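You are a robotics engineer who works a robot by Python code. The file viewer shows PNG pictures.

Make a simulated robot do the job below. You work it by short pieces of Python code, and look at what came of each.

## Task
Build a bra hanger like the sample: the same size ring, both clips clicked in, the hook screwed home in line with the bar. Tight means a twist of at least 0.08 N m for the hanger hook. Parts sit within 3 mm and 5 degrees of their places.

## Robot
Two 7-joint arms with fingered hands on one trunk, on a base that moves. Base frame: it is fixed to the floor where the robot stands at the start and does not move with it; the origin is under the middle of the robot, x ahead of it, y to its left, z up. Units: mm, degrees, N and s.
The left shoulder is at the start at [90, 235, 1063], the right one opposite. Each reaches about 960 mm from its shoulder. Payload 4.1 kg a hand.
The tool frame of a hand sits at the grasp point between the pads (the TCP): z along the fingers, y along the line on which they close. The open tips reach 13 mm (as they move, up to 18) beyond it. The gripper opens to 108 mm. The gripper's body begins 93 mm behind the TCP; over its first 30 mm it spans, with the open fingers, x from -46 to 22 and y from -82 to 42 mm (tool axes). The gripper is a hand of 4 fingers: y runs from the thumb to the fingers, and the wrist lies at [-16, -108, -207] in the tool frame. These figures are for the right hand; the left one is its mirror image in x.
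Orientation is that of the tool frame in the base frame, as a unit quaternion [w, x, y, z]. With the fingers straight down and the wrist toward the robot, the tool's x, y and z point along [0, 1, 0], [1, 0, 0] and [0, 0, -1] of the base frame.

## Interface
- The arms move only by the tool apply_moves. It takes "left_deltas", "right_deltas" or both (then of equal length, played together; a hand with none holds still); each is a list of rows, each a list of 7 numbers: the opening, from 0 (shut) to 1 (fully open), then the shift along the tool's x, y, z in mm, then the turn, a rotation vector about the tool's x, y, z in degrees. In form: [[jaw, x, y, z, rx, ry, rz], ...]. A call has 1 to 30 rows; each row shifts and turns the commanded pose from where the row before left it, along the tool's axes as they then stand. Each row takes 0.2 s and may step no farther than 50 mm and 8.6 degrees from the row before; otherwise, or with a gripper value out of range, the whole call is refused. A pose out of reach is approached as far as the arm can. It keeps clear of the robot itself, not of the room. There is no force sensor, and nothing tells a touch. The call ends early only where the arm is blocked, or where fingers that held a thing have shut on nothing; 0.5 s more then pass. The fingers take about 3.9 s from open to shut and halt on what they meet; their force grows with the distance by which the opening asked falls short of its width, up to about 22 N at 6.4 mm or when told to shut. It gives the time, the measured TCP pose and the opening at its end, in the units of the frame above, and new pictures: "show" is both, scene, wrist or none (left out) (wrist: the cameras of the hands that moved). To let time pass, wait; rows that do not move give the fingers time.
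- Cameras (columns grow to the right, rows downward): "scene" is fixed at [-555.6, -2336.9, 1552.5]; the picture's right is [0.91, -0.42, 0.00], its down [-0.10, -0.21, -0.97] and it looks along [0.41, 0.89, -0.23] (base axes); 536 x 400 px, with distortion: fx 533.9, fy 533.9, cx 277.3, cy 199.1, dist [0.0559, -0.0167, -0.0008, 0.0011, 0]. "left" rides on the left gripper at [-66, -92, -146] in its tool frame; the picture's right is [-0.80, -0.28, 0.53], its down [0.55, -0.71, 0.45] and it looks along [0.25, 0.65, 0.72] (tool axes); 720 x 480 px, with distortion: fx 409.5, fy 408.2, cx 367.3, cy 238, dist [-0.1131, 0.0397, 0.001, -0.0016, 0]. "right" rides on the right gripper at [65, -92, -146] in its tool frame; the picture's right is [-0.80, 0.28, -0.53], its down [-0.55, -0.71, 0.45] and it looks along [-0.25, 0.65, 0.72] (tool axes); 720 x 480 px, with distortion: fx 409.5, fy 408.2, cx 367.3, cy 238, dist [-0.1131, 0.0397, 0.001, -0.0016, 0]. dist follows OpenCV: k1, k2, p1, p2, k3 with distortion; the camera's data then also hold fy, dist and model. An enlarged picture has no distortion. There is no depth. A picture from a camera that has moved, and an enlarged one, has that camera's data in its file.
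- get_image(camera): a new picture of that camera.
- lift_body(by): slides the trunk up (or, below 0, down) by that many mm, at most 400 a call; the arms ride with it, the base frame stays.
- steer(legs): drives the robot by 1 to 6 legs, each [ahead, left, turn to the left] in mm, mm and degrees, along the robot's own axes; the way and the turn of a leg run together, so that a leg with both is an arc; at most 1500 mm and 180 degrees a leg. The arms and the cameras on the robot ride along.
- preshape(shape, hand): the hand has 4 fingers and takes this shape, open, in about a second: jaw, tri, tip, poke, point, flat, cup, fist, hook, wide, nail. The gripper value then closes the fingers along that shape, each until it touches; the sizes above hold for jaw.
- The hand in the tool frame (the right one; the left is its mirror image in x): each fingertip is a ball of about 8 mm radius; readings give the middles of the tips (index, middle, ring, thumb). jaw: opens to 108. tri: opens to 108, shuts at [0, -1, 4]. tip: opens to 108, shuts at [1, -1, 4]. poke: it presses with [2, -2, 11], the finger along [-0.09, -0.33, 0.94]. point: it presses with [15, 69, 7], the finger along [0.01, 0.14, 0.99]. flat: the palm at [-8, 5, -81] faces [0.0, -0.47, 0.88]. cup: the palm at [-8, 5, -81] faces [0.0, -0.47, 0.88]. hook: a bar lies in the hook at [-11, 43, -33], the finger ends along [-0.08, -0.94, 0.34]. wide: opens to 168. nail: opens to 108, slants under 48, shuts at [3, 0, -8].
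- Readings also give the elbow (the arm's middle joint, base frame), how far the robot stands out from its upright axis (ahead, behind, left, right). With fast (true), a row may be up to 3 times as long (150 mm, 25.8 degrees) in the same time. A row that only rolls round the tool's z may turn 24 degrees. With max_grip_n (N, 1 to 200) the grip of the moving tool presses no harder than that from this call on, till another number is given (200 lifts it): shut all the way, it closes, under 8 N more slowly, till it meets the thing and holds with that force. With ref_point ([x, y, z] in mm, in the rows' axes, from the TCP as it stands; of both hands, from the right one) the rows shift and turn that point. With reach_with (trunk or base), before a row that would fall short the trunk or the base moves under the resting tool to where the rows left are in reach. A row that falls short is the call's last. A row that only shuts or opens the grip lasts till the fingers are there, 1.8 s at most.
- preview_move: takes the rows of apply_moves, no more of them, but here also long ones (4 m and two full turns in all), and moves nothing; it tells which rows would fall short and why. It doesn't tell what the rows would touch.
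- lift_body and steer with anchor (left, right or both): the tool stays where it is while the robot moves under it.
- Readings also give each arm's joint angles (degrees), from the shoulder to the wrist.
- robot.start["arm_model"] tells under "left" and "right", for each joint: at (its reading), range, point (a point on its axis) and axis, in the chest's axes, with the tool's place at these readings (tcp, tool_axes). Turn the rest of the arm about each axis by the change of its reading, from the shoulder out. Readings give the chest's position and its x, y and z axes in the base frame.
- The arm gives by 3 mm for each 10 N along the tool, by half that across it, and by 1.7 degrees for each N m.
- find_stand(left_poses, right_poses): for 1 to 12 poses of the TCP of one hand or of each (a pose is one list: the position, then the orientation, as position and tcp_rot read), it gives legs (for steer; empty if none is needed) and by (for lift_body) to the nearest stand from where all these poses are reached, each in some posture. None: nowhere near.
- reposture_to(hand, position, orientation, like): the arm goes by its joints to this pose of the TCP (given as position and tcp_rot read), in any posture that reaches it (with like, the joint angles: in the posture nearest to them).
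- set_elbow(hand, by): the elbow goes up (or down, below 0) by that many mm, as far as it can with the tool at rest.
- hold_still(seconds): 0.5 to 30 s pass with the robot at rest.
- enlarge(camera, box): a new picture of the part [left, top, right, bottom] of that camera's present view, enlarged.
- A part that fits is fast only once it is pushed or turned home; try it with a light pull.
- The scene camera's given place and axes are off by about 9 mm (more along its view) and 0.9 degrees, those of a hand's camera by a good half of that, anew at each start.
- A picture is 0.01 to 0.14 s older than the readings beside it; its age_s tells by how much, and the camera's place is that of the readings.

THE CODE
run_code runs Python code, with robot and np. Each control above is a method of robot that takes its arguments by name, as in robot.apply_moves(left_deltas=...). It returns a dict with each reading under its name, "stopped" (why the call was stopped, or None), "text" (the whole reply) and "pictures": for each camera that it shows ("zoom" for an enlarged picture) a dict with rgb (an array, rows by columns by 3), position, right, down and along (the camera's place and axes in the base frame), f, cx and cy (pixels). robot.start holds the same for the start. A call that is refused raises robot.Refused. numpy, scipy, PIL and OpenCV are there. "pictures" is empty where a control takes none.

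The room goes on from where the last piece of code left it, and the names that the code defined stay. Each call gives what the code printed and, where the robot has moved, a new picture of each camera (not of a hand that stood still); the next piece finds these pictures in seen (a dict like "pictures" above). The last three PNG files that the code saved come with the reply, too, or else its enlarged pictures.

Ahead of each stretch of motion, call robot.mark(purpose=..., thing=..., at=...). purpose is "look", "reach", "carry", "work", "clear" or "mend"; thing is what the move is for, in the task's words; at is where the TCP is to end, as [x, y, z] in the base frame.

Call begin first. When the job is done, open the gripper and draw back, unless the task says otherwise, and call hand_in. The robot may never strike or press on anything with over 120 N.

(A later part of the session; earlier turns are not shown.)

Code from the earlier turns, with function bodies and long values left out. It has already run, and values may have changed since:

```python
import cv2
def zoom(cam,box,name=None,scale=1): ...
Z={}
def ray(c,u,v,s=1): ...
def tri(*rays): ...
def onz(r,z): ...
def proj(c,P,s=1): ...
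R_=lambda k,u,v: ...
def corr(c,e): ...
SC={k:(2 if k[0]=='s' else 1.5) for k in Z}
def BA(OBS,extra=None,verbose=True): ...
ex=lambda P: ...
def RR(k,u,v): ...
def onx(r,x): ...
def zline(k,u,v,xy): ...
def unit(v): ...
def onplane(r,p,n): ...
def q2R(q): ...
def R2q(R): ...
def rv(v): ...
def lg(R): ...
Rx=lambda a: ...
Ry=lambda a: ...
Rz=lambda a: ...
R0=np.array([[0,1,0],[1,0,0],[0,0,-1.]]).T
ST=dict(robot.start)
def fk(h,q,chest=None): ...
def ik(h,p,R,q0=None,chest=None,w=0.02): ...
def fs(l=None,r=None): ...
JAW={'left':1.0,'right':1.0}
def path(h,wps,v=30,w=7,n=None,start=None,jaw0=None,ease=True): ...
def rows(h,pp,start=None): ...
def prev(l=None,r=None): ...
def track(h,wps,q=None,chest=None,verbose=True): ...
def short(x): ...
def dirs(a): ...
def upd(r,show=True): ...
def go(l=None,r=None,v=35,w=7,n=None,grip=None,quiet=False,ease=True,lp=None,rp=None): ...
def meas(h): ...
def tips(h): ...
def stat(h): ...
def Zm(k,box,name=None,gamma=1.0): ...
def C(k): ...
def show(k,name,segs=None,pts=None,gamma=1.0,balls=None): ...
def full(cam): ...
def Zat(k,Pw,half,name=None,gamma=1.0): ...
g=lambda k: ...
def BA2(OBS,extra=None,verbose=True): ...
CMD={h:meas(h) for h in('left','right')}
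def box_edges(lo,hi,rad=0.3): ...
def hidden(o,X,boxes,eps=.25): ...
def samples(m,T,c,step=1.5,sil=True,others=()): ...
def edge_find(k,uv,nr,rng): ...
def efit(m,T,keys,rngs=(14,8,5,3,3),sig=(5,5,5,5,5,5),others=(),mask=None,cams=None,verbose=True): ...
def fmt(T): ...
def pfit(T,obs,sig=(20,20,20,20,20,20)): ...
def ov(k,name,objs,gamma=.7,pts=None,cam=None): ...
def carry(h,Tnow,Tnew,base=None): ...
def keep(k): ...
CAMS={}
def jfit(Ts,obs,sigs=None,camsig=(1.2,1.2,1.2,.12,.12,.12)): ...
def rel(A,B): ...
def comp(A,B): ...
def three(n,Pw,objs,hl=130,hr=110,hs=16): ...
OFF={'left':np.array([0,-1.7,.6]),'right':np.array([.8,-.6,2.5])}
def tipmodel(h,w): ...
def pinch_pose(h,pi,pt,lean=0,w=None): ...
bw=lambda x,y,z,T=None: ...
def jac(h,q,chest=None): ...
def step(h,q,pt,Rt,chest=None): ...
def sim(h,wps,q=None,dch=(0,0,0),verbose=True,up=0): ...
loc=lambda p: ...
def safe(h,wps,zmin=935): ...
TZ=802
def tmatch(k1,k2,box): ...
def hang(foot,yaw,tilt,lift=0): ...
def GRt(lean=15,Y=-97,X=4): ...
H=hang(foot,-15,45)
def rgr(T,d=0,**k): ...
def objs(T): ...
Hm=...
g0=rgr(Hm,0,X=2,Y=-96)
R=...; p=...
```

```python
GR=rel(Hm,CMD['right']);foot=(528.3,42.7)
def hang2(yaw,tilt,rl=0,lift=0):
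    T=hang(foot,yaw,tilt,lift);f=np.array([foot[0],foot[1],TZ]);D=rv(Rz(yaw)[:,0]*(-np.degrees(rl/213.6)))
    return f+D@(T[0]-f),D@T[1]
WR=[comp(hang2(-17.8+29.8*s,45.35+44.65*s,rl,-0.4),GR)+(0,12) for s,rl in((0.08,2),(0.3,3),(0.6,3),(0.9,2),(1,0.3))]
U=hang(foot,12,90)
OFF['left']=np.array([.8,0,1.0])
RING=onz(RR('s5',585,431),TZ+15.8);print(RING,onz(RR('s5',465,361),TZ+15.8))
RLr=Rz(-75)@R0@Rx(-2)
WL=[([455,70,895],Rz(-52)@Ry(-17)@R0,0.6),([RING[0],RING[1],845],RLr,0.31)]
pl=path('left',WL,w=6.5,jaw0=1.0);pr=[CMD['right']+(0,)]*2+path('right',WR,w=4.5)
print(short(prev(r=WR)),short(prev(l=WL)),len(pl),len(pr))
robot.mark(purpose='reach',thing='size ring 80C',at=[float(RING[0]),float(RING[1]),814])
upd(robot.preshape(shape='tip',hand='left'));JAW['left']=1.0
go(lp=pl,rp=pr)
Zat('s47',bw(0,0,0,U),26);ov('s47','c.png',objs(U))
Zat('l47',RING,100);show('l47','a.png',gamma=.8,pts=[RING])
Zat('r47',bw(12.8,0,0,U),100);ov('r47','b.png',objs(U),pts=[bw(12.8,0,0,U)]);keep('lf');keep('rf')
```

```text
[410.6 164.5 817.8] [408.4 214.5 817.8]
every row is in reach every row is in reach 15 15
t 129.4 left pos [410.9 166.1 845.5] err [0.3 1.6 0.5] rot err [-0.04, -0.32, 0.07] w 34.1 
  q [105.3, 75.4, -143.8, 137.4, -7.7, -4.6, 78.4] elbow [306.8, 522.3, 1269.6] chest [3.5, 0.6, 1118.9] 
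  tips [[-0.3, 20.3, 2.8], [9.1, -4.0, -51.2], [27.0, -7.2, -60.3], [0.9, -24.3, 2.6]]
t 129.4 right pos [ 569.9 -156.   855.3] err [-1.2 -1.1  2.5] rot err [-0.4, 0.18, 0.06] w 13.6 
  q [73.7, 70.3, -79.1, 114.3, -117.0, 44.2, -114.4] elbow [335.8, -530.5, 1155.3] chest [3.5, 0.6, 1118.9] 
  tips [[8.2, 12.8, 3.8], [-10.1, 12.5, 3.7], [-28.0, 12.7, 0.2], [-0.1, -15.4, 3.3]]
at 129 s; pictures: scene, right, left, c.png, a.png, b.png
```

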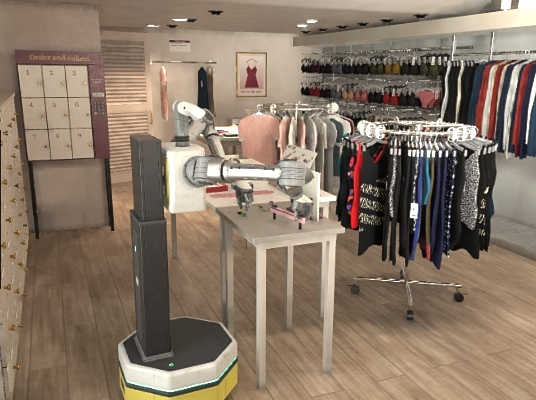

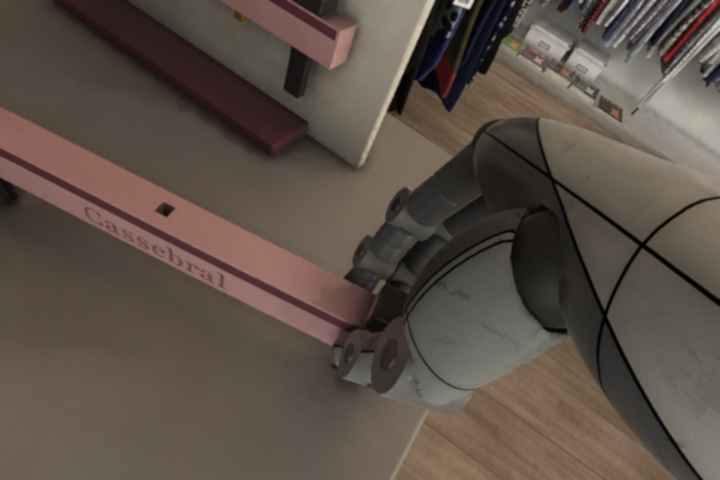

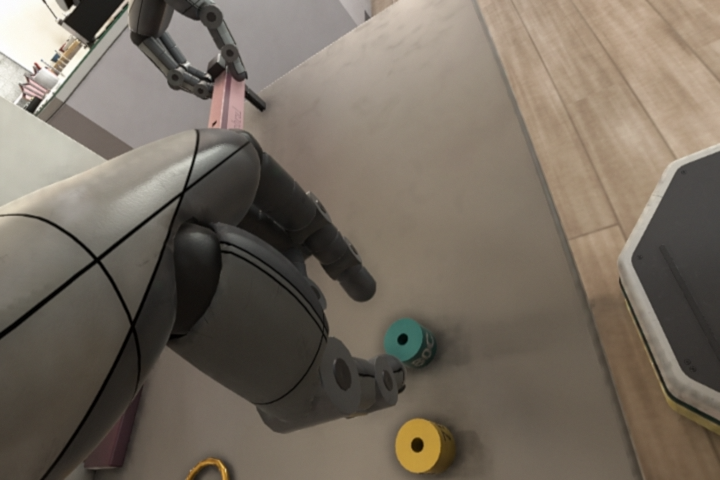

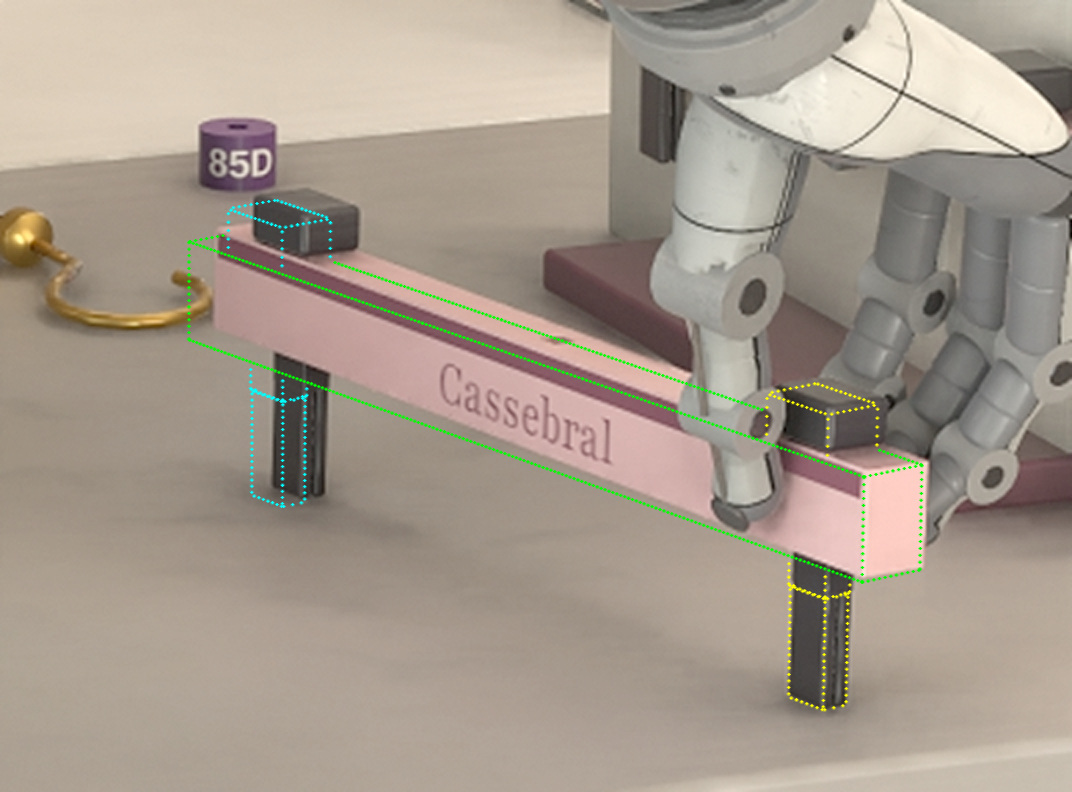

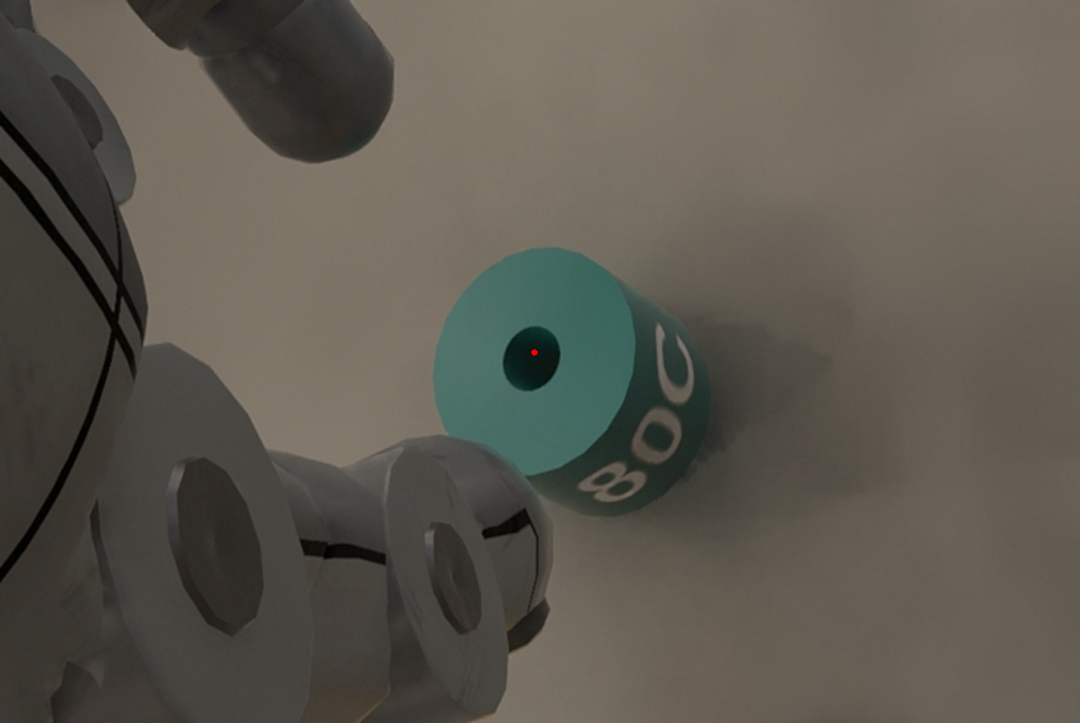

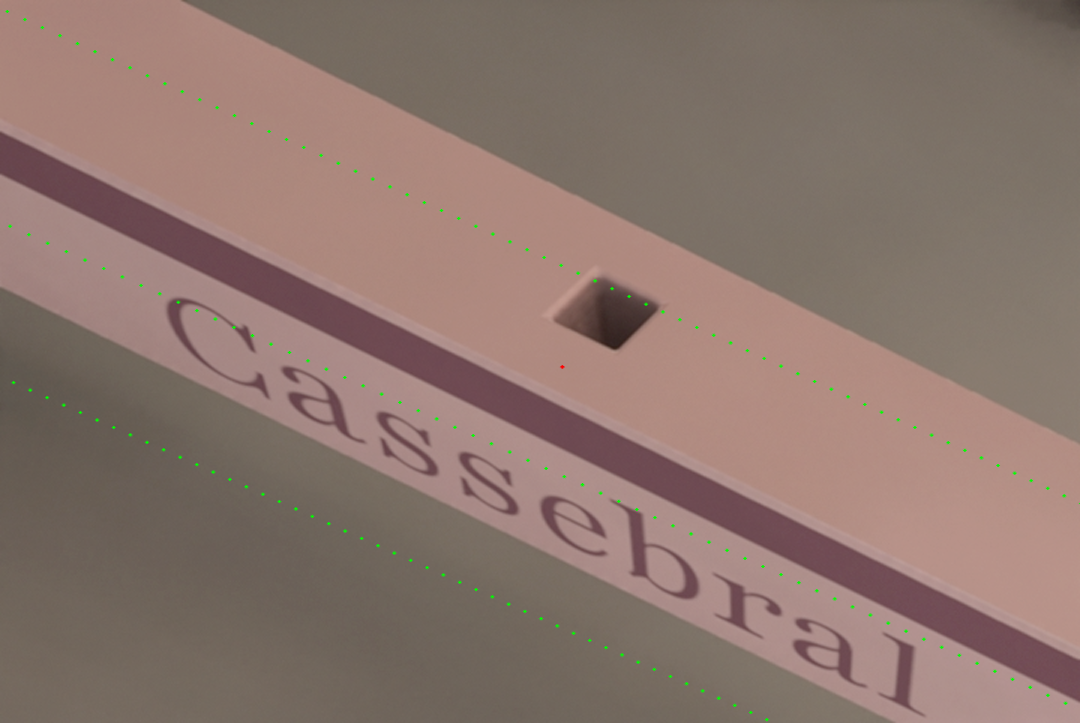

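```python
RING=(RING+onz(RR('l47',531,359),TZ+15.8))/2
p=np.array([RING[0],RING[1],813.8])-[0.5,0.8,0.8]+RLr@[0.3,1.0,0]
print(RING,short(prev(l=[(p,RLr)])))
go(l=[(p,RLr,0.31,10)])
Zat('l48',RING,100);show('l48','a.png',gamma=.8)
Zat('s48',RING,16);show('s48','c.png',gamma=.8)
Um,=jfit([U],[(0,'s47','Ltf',214,229),(0,'s47','Lbf',214,329),(0,'s47','Rtf',863,473),(0,'s47','Rbf',863,579),(0,'s47','Rtb',926,462),(0,'s47','Rbb',926,567),(0,'s47',(12.8,0,0),557,340),(0,'r47',(12.8,0,0),605,310),(0,'s47',(-49.6,100.2,3.6),303,498),(0,'s47',(-49.6,-113.4,3.6),822,708)],sigs=[(9,9,9,5,5,8)])
def upr(T): return 'centre %s up %s along %s yaw %.2f'%(T[0],np.round(np.degrees(T[1][:2,0]),2).tolist(),np.round(T[1][:,1],3).tolist(),np.degrees(np.arctan2(-T[1][0,1],T[1][1,1])))
print(upr(Um),'feet',bw(-49.8,106.8,0,Um),bw(-49.8,-106.8,0,Um))
for u,v in((543,315),(594,266),(668,305),(616,352),(556,316),(598,278),(657,307)): print(Um[1].T@(onplane(ray(CAMS['r47'],u,v,1.5),bw(12.8,0,0,Um),Um[1][:,0])-Um[0]))
print(tips('left')[[0,3]]-RING)
```

```text
[410.8 164.8 817.8] every row is in reach
t 130.9 left pos [413.1 163.  813.4] err [ 2.3 -0.1  0.4] rot err [0.17, -0.18, 0.06] w 33.8 
  q [97.2, 73.6, -139.0, 135.4, -9.0, -7.2, 77.3] elbow [325.8, 523.5, 1238.7] chest [3.4, 0.6, 1118.9] 
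  tips [[-0.3, 24.0, 4.8], [9.1, -3.8, -51.1], [26.5, -7.7, -59.9], [2.5, -25.1, 2.7]]
res [('s47', 'Rtf', [2.8, -0.3]), ('s47', 'Rbb', [-3.8, 0.9])] rms 0.68
p [551.47, -61.53, 852.87] yaw,pitch,roll [-4.55, -89.25, 14.92]
centre [551.5 -61.5 852.9] up [0.75, -0.06] along [-0.18, 0.984, 0.003] yaw 10.38 feet [531.6  43.6 803.4] [ 570.1 -166.5  802.7]
[12.8  3.4  3. ]
[12.8  3.3 -3.3]
[12.8 -3.5 -3.1]
[12.8 -3.1  3.1]
[12.8  2.5  2.5]
[12.8  2.4 -2.5]
[12.8 -2.9 -2.5]
[[  8.3 -25.2  -8.4]
 [ -1.7  23.   -7.9]]
at 131 s; pictures: scene, left, a.png, c.png
```

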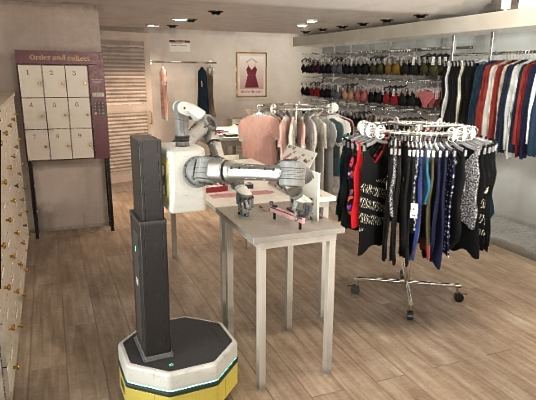

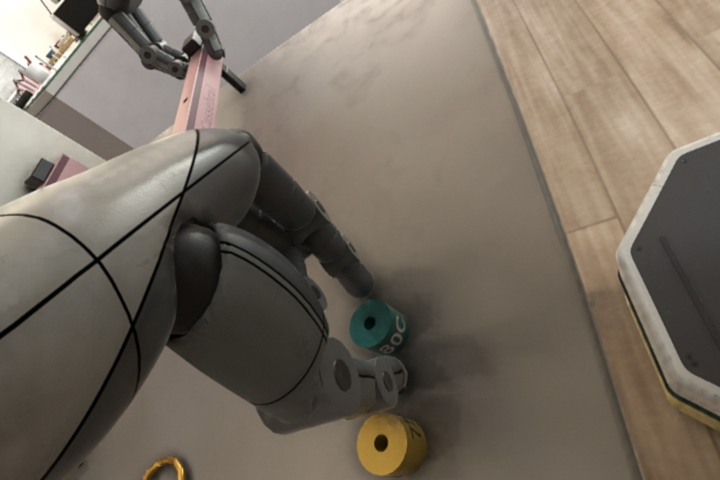

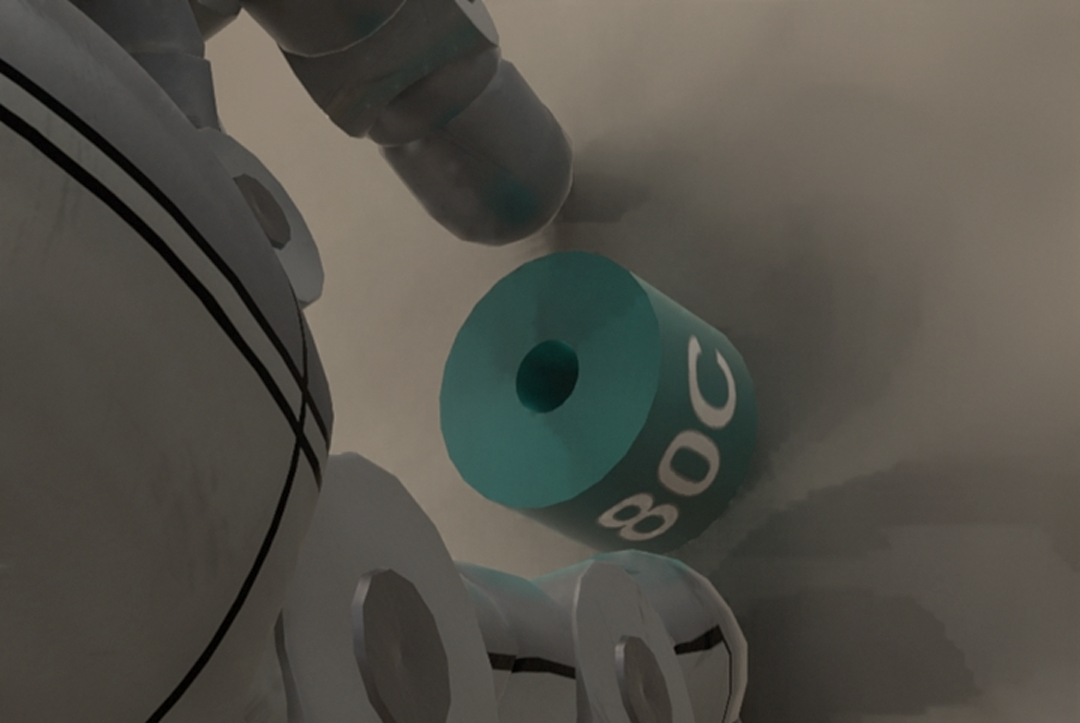

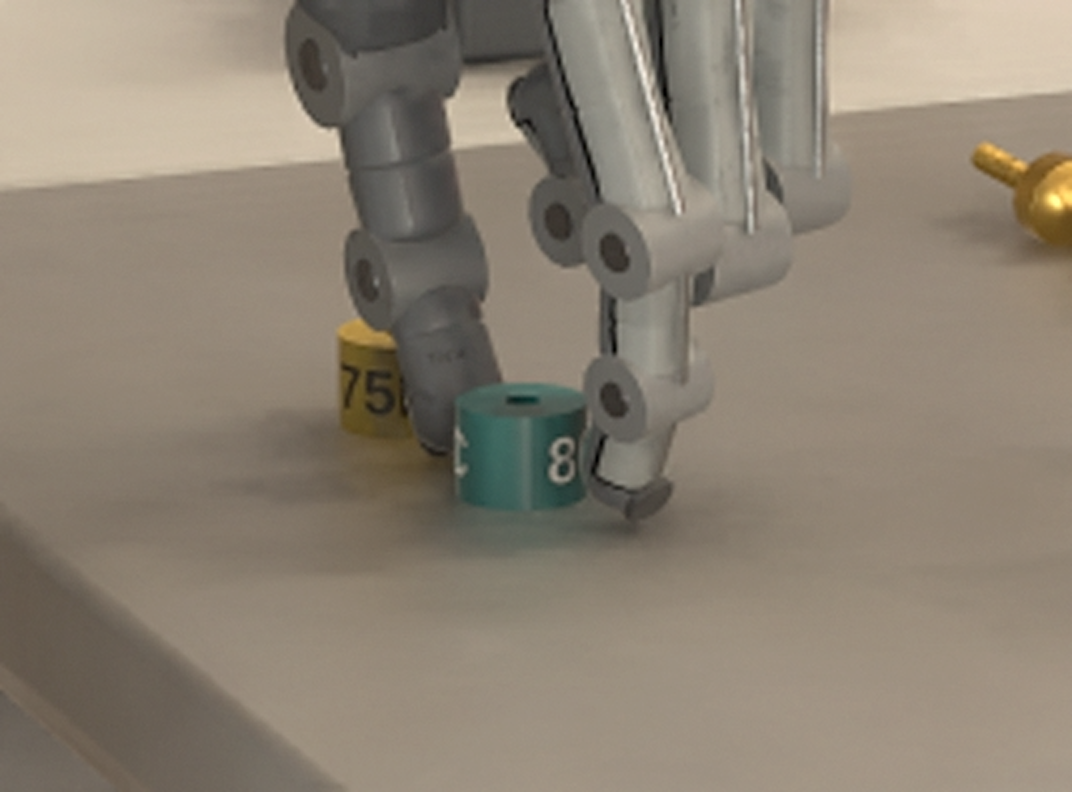

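```python
p=CMD['left'][0]+[-2.3,0.3,0]
go(lp=[(p,RLr,0.28),(p,RLr,0.24),(p,RLr,0.0)],grip=5)
Zat('l49',RING,100);show('l49','a.png',gamma=.8)
HOLE=bw(12.8,0,0,Um)-[0,0,1]
Tr0=(np.array([RING[0],RING[1],TZ]),np.eye(3));Tr1=(HOLE+[0,0,7],Rz(52))
p1,R1=carry('left',Tr0,Tr1)
WL=[(p+[1,-1,22],RLr,0,8),(p+[25,-50,78],Rz(10)@RLr,0,22),(p1+[-5,8,14],R1,0,28),(p1,R1,0,7)]
print(short(prev(l=WL)),ST['left_width'])
if 15<ST['left_width']<24:
    robot.mark(purpose='carry',thing='size ring 80C',at=p1.tolist())
    pr_,Rr_=carry('right',Um,(Um[0]+[-0.6,0,-1.1],Rz(10.4)@Ry(-90)))
    go(lp=path('left',WL),rp=[(pr_,Rr_,0)])
    three(50,HOLE+[0,0,10],[],100,100)
```

```text
t 132.4 left pos [411.5 163.4 813.5] err [ 3.  -0.   0.5] rot err [0.16, -0.06, 0.06] w 24.4 
  q [96.9, 73.9, -139.0, 135.7, -9.2, -7.4, 77.3] elbow [320.0, 522.1, 1237.9] chest [3.4, 0.6, 1118.9] 
  tips [[-1.2, 17.3, 3.6], [8.9, -3.6, -60.2], [26.9, -6.3, -67.3], [1.2, -19.4, 2.6]]
every row is in reach 24.4
at 132 s; pictures: scene, left, a.png
```

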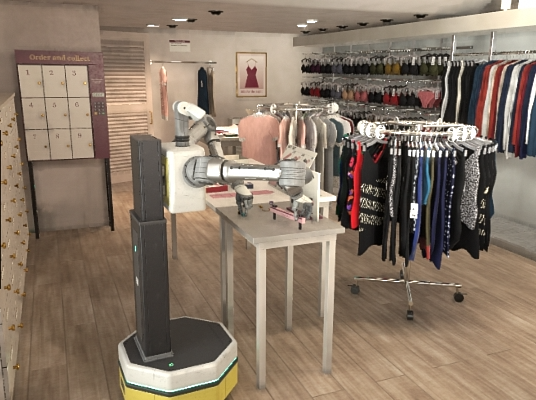

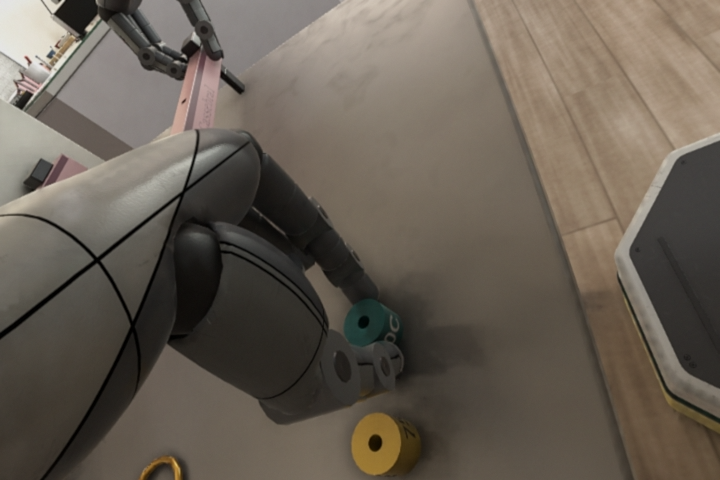

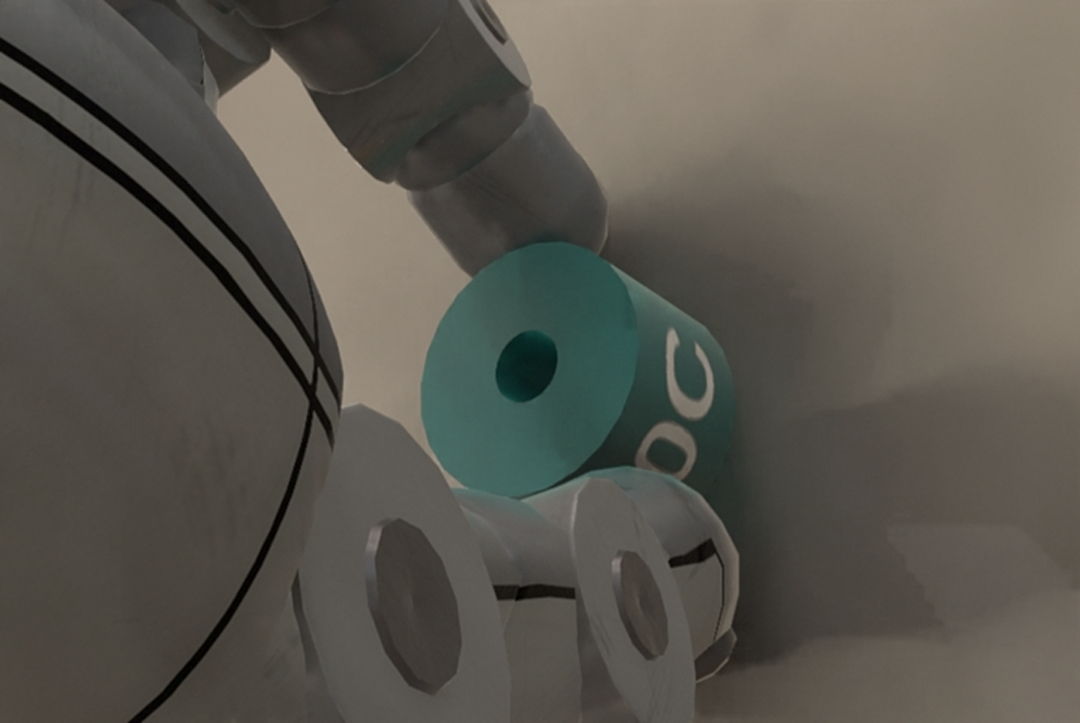

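```python
robot.mark(purpose='carry',thing='size ring 80C',at=p1.tolist())
go(lp=[(p+[0,0,d],RLr,0) for d in(1,4,9)])
Zat('l49b',RING+[0,0,9],100);d,v=tmatch('l49','l49b',(430,260,730,470));print(d,v)
if np.linalg.norm(d)<16:
    pr_,Rr_=carry('right',Um,(Um[0]+[-0.6,0,-1.1],Rz(10.4)@Ry(-90)))
    go(lp=path('left',WL),rp=[(pr_,Rr_,0)])
    three(50,HOLE+[0,0,10],[],100,100)
else: show('l49b','a.png')
```

```text
t 133.7 left pos [409.7 164.2 822.2] err [1.2 0.8 0.2] rot err [-0.05, -0.21, 0.06] w 20.7 
  q [99.1, 74.4, -140.3, 136.4, -8.6, -6.9, 77.3] elbow [320.5, 527.2, 1248.6] chest [3.6, 0.7, 1118.8] 
  tips [[-0.9, 15.0, 4.3], [9.0, -2.9, -60.5], [27.1, -5.7, -69.3], [1.0, -17.5, 2.9]]
[ 5.1 13.5] 0.7243391871452332
t 138.1 left pos [553.4 -61.8 881.5] err [ 2.1  2.4 -1.2] rot err [0.2, -0.19, 0.0] w 19.9 
  q [116.2, 31.6, -124.3, 124.1, 35.4, -46.8, 124.4] elbow [433.7, 252.9, 1313.5] chest [4.0, -2.8, 1119.2] 
  tips [[-0.9, 15.0, 4.3], [8.8, -3.8, -62.0], [27.1, -5.7, -69.3], [0.0, -19.3, 3.0]]
t 138.1 right pos [ 569.2 -156.2  853.8] err [-1.4 -1.4  1.8] rot err [0.13, 0.42, -0.11] w 14.6 
  q [73.4, 70.5, -78.9, 115.0, -118.3, 44.2, -113.4] elbow [334.5, -532.7, 1155.5] chest [4.0, -2.8, 1119.2] 
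  tips [[8.2, 12.8, 3.8], [-10.1, 12.5, 3.7], [-26.9, 13.3, 0.0], [-0.1, -15.4, 3.3]]
at 138 s; pictures: scene, left, a.png, b.png, c.png
```

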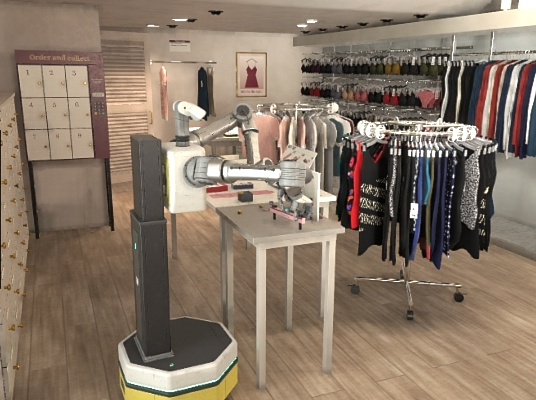

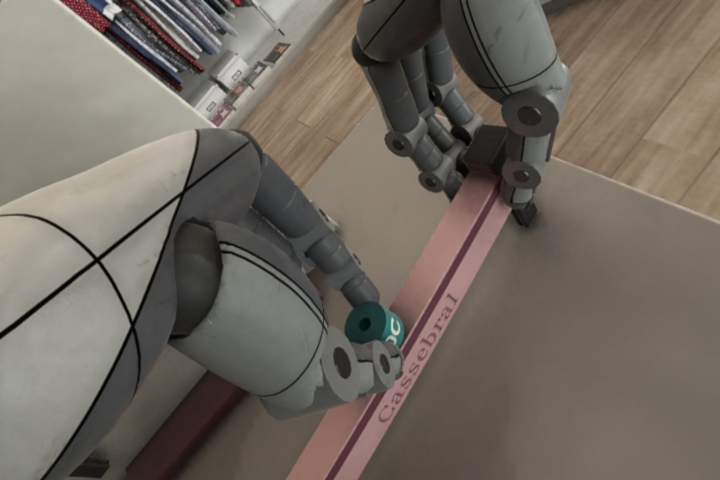

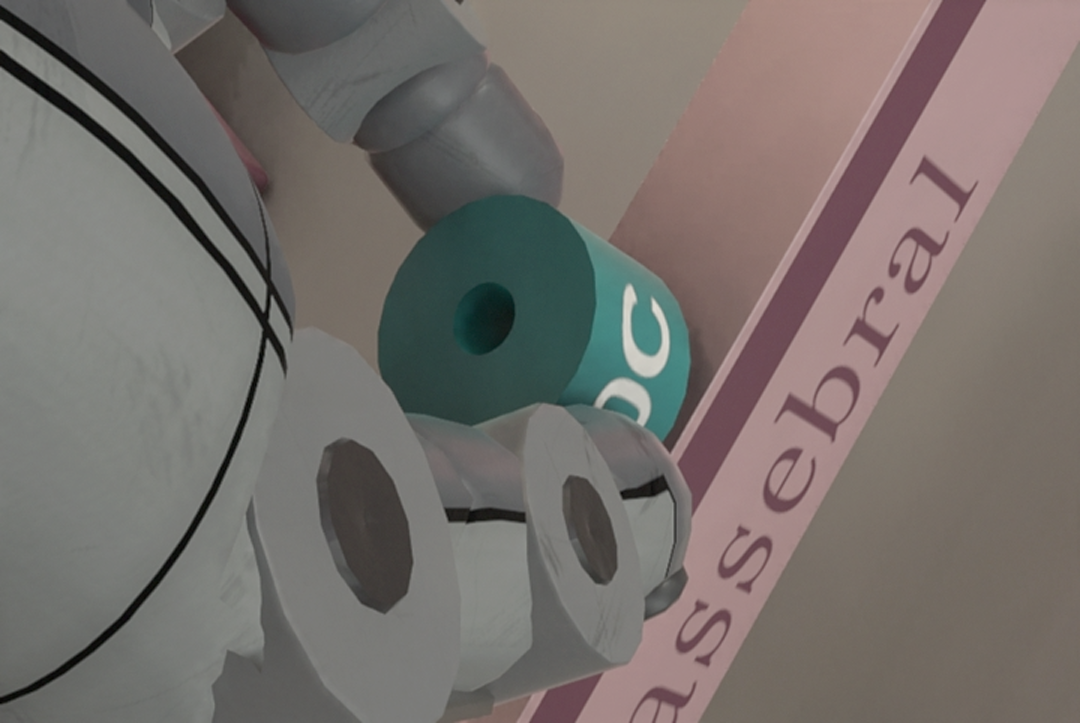

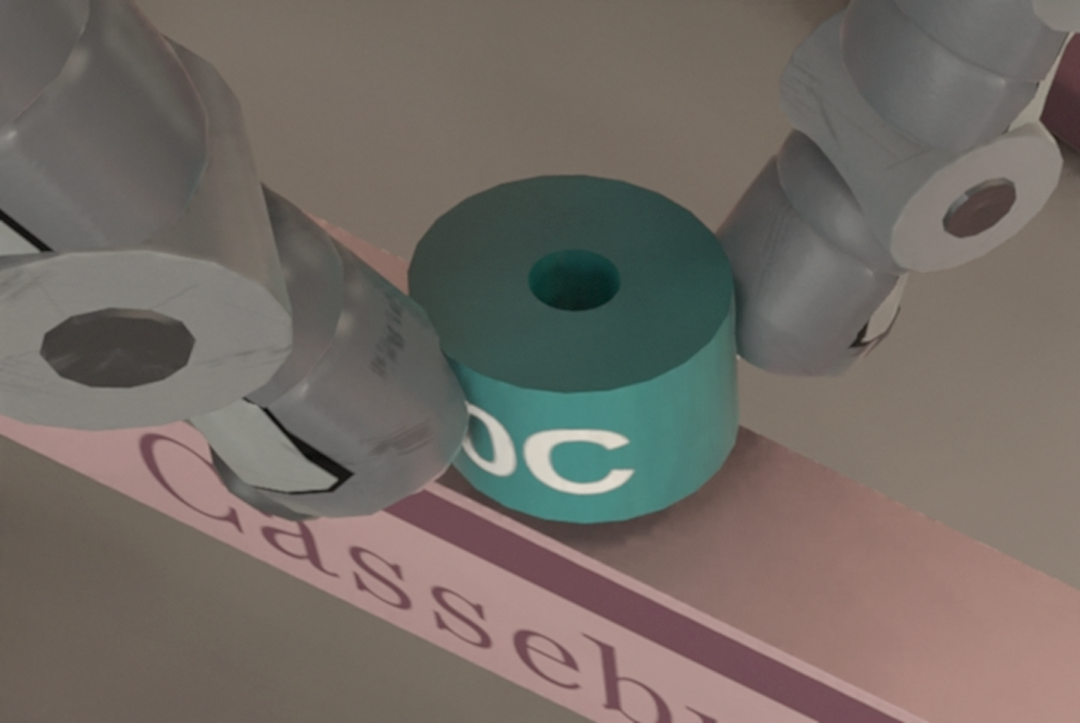

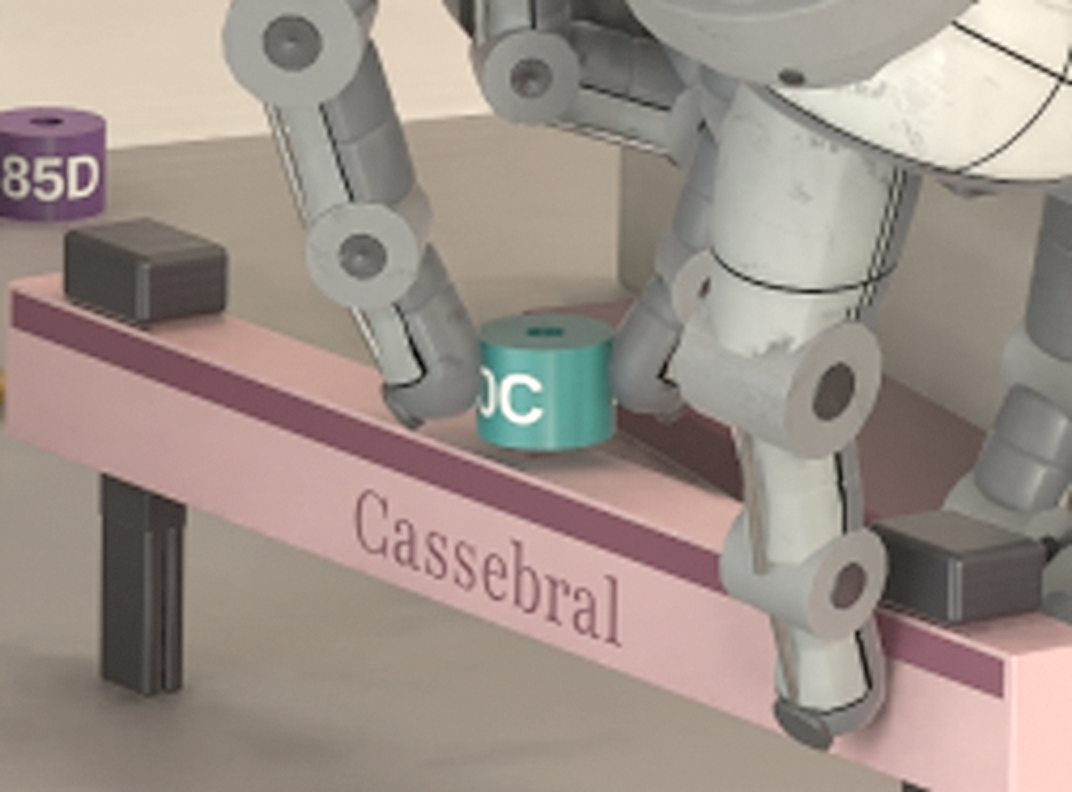

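```python
def rect(k,T,c,ys,xs):
    Y,X=np.meshgrid(ys,xs);W=np.stack([X,Y,np.full_like(X,8.8)],-1).reshape(-1,3)@T[1].T+T[0]
    uv=proj(c,W).reshape(*X.shape,2).astype(np.float32)
    return cv2.remap(np.log(Z[k]['rgb'][...,1].astype(np.float32)+10),uv[...,0],uv[...,1],cv2.INTER_LINEAR,borderMode=cv2.BORDER_REPLICATE)
PATCH={yc:rect('r47',Um,CAMS['r47'],np.arange(yc-10,yc+10.01,.2),np.arange(-10,11.01,.2)) for yc in(18,0,-18)}
def textobs(k,T,i=0,thr=.6):
    out=[];c=C(k)
    for yc,tp in PATCH.items():
        im=rect(k,T,c,np.arange(yc-16,yc+16.01,.2),np.arange(-16,17.01,.2))
        m=cv2.matchTemplate(im,tp,cv2.TM_CCOEFF_NORMED);m2=cv2.matchTemplate(im-im.mean(1,keepdims=True),tp-tp.mean(1,keepdims=True),cv2.TM_CCOEFF_NORMED)
        _,v,_,l=cv2.minMaxLoc((m+m2)/2)
        if v>thr:
            u=proj(c,bw(l[1]*.2-6,yc+l[0]*.2-6,8.8,T),SC[k])[0];out.append((i,k,(0,yc,8.8),u[0],u[1]))
    print(k,[o[2][1] for o in out],end='; ');return out
def circ(c,n,r,N=48):
    n=unit(n);e1=unit(np.cross(n,[1,.1,0]));e2=np.cross(n,e1);t=np.linspace(0,2*np.pi,N,endpoint=False)[:,None];return c+r*(e1*np.cos(t)+e2*np.sin(t))
def ringpts(top,n=(0,0,1)): return np.concatenate([circ(top,n,11),circ(top,n,3.05,16),circ(top-15.8*unit(n),n,11)])
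U1=(Um[0]+[-0.6,0,-1.1],Rz(10.4)@Ry(-90))
ob=textobs('r50',U1)+textobs('l50',U1)+textobs('s50',U1)+[(0,'s50','Ltf',9,284),(0,'s50','Lbf',8,435),(0,'s50','Rtf',1010,657)]
U1,TR=jfit([U1,(HOLE+[0,0,22],np.eye(3))],ob+[(1,'l50',(0,0,0),484,318),(1,'r50',(0,0,0),574.5,280),(1,'s50',(0,0,0),545,331)],sigs=[(3,3,2,.5,.5,1),(20,20,20,.1,.1,.1)])
print(upr(U1),'ring top - hole',TR[0]-bw(12.8,0,0,U1))
for k,n in(('l50','a.png'),('r50','b.png'),('s50','c.png')): ov(k,n,[('bar',U1)],pts=ringpts(TR[0]),cam=CAMS[k])
```

```text
r50 [0, -18]; l50 [0, -18]; s50 [18, 0, -18]; res [('s50', (0, -18, 8.8), [0.5, 2.9]), ('s50', 'Rtf', [-0.1, -3.7])] rms 0.78
p [551.08, -61.65, 852.62] yaw,pitch,roll [-87.78, -89.91, 98.07]
p [552.13, -62.11, 884.64] yaw,pitch,roll [-0.0, 0.0, -0.0]
rel p [32.02, -0.59, -0.96] yaw,pitch,roll [-89.98, 79.71, -90.07] sd [0.38, 0.21, 0.42, 0.14, 0.45, 0.13]
centre [551.1 -61.6 852.6] up [0.0, -0.09] along [-0.179, 0.984, 0.002] yaw 10.29 ring top - hole [ 1.1 -0.4 19.2]
at 138 s; pictures: a.png, b.png, c.png
```

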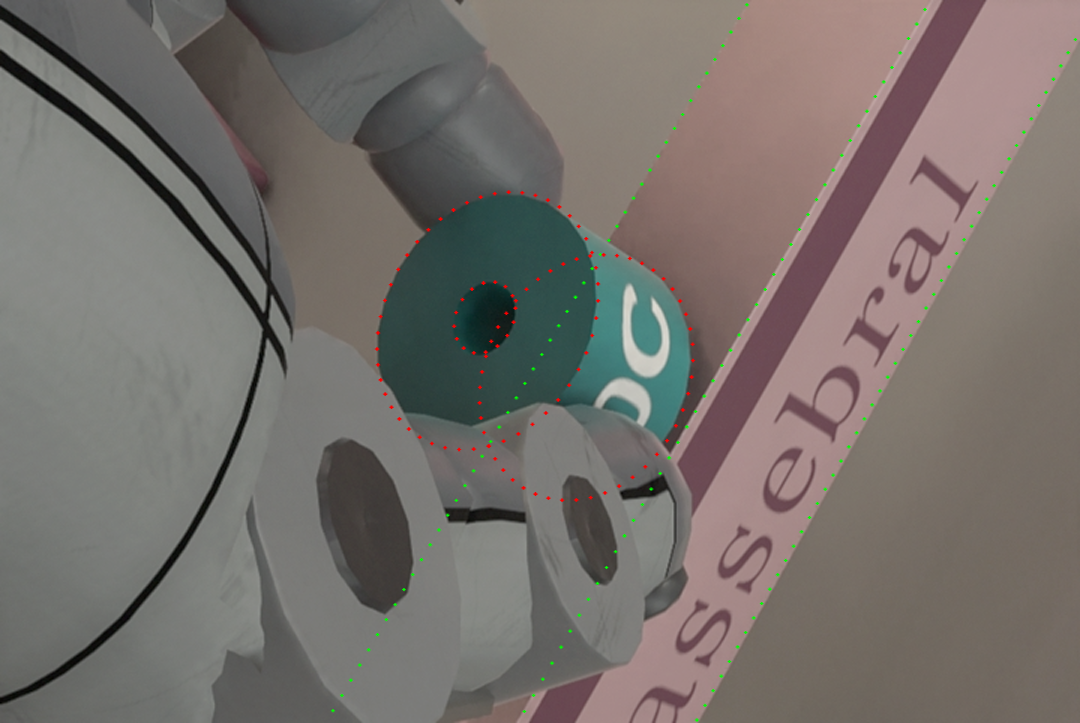

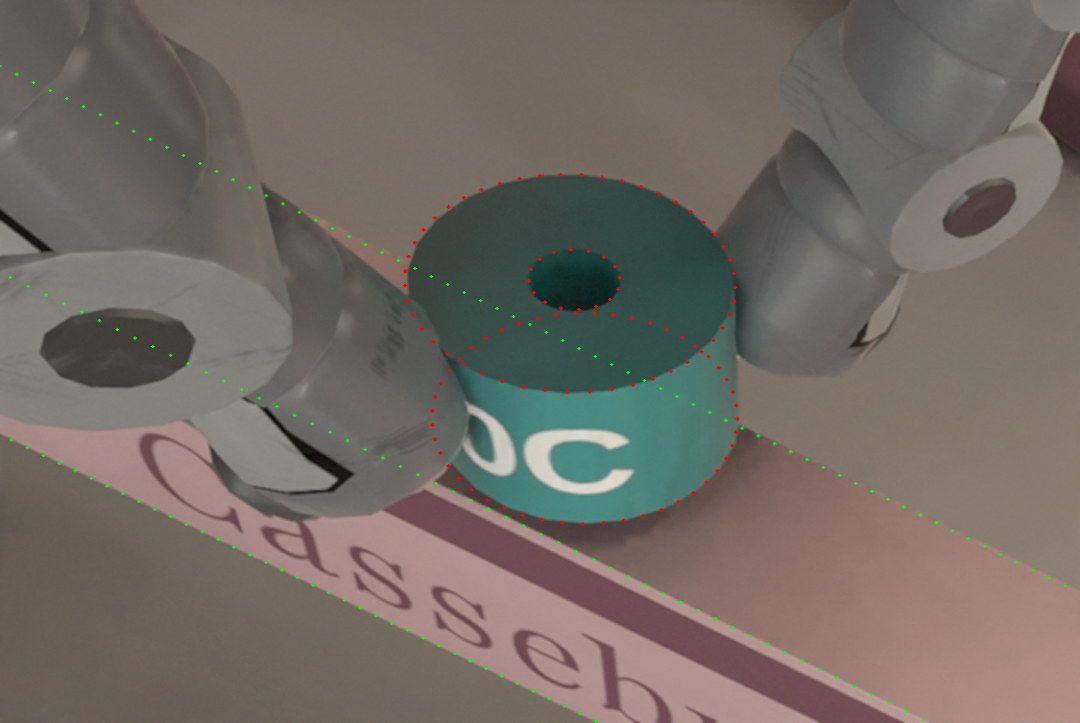

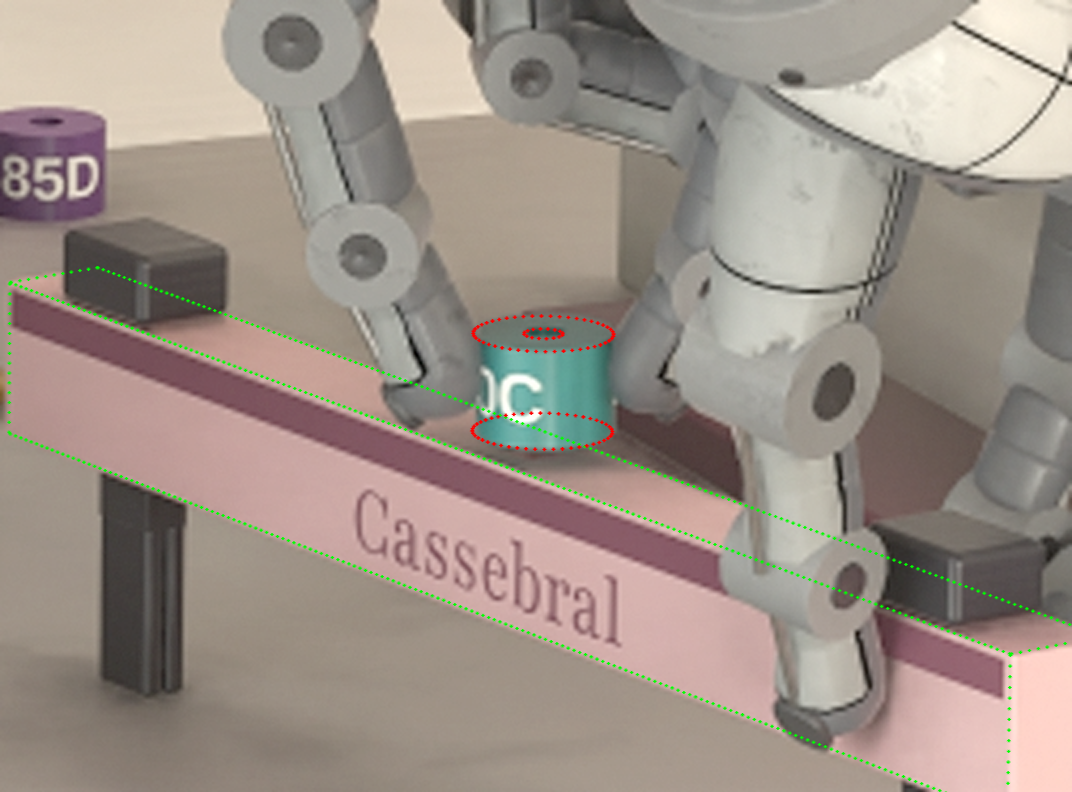

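```python
def track_pt(k1,k2,u,v,hw,hh):
    d,val=tmatch(k1,k2,(u-hw,v-hh,u+hw,v+hh));s=SC[k1]
    return u+d[0]+(Z[k2]['cx']-Z[k1]['cx'])*s,v+d[1]+(Z[k2]['cy']-Z[k1]['cy'])*s,val
def ringfit(n,useL=True):
    global U1,TR
    n=str(n);ob=textobs('r'+n,U1)+textobs('s'+n,U1)+(textobs('l'+n,U1) if useL else [])
    for c,u,v,hw,hh in(('l',484,318,70,70),('r',574.5,280,110,80),('s',545,331,55,30)):
        if c=='l' and not useL: continue
        a,b,val=track_pt(c+'50',c+n,u,v,hw,hh);ob.append((1,c+n,(0,0,0),a,b));print(c,round(a),round(b),round(val,2),end='; ')
    U1,TR=jfit([U1,TR],ob,sigs=[(3,3,1,.2,.2,.5),(20,20,20,.1,.1,.1)])
    d=TR[0]-bw(12.8,0,0,U1);print('ring top - hole',d);return d
p,R=CMD['left']
go(lp=[(p+[-1.1,.4,-1.5],R,0),(p+[-1.1,.4,-3.0],R,0)])
three(51,HOLE+[0,0,10],[],100,100)
d=ringfit(51)
import os
for f in('a.png','b.png','c.png'): os.remove(f)
ov('r51','b.png',[('bar',U1)],pts=ringpts(TR[0]),cam=CAMS['r51'])
```

```text
t 139.0 left pos [551.6 -62.4 879.8] err [1.4 1.4 0.1] rot err [0.27, -0.29, -0.09] w 20.6 
  q [115.8, 31.6, -124.3, 124.3, 34.9, -47.2, 124.6] elbow [436.5, 254.3, 1310.9] chest [4.0, -2.8, 1119.2] 
  tips [[-0.9, 15.0, 4.3], [8.8, -3.8, -62.0], [27.1, -5.7, -69.3], [1.0, -18.6, 3.1]]
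r51 [0, -18]; s51 [18, 0, -18]; l51 [0, -18]; l 493 339 0.97; r 558 304 0.98; s 535 343 0.88; res [] rms 0.40
p [551.19, -61.35, 852.93] yaw,pitch,roll [-87.87, -89.93, 98.22]
p [550.91, -61.42, 882.72] yaw,pitch,roll [0.0, 0.0, 0.0]
rel p [29.79, 0.02, 0.29] yaw,pitch,roll [-89.98, 79.66, -90.06] sd [0.34, 0.25, 0.35, 0.25, 0.22, 0.37]
ring top - hole [-0.3 -0.1 17. ]
at 139 s; pictures: scene, b.png
```

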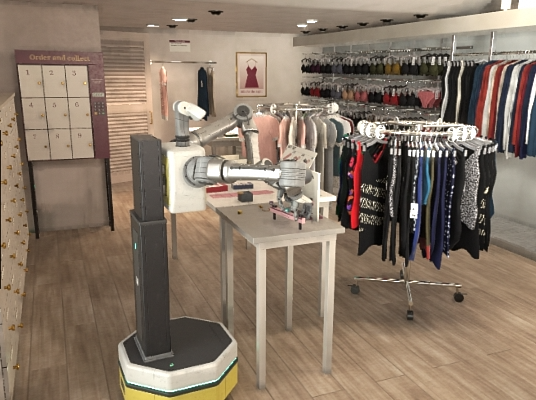

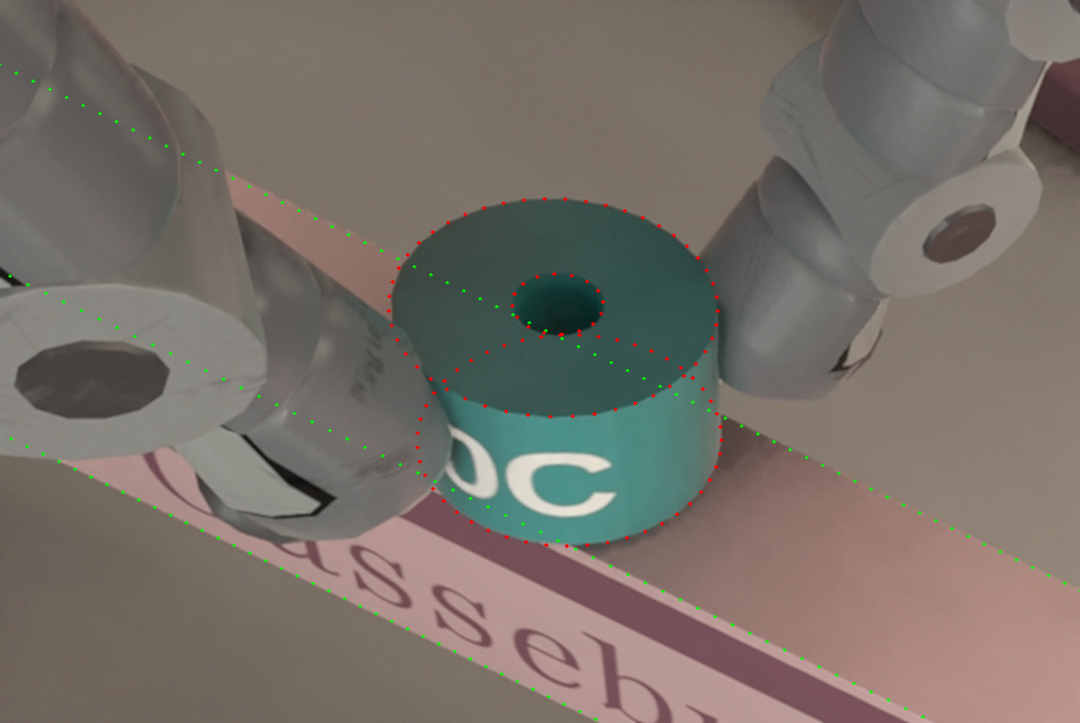

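```python
p,R=CMD['left'];p=p+[-0.1,0.1,-1.8]
go(lp=[(p,R,0),(p,R,0)],quiet=True)
robot.mark(purpose='clear',thing='size ring 80C',at=(p+[0,0,30]).tolist())
go(lp=[(p,R,0.30)])
three(52,HOLE+[0,0,10],[],100,100)
d=ringfit(52)
for f in('a.png','b.png','c.png'): os.remove(f)
ov('r52','b.png',[('bar',U1)],pts=ringpts(bw(28.6,0,0,U1)),cam=CAMS['r52'])
```

```text
t 141.4 left pos [550.3 -62.2 877.2] err [ 0.2  1.5 -0.7] rot err [0.2, -0.19, -0.09] w 33.1 
  q [115.5, 31.5, -124.3, 124.3, 34.7, -47.5, 124.8] elbow [437.1, 253.2, 1310.9] chest [4.1, -2.8, 1119.2] 
  tips [[-0.1, 24.2, 3.5], [9.2, -5.6, -54.3], [26.3, -8.4, -61.2], [2.1, -24.5, 2.8]]
r52 [0, -18]; s52 [18, 0, -18]; l52 [0, -18]; l 500 346 0.98; r 554 319 0.96; s 529 353 0.82; res [] rms 0.34
p [551.25, -61.6, 853.16] yaw,pitch,roll [-87.34, -89.93, 97.81]
p [550.33, -61.12, 881.25] yaw,pitch,roll [0.0, 0.0, 0.0]
rel p [28.09, 0.68, 0.82] yaw,pitch,roll [-89.98, 79.53, -90.05] sd [0.27, 0.22, 0.27, 0.22, 0.23, 0.44]
ring top - hole [-0.9  0.5 15.3]
at 141 s; pictures: scene, left, b.png
```

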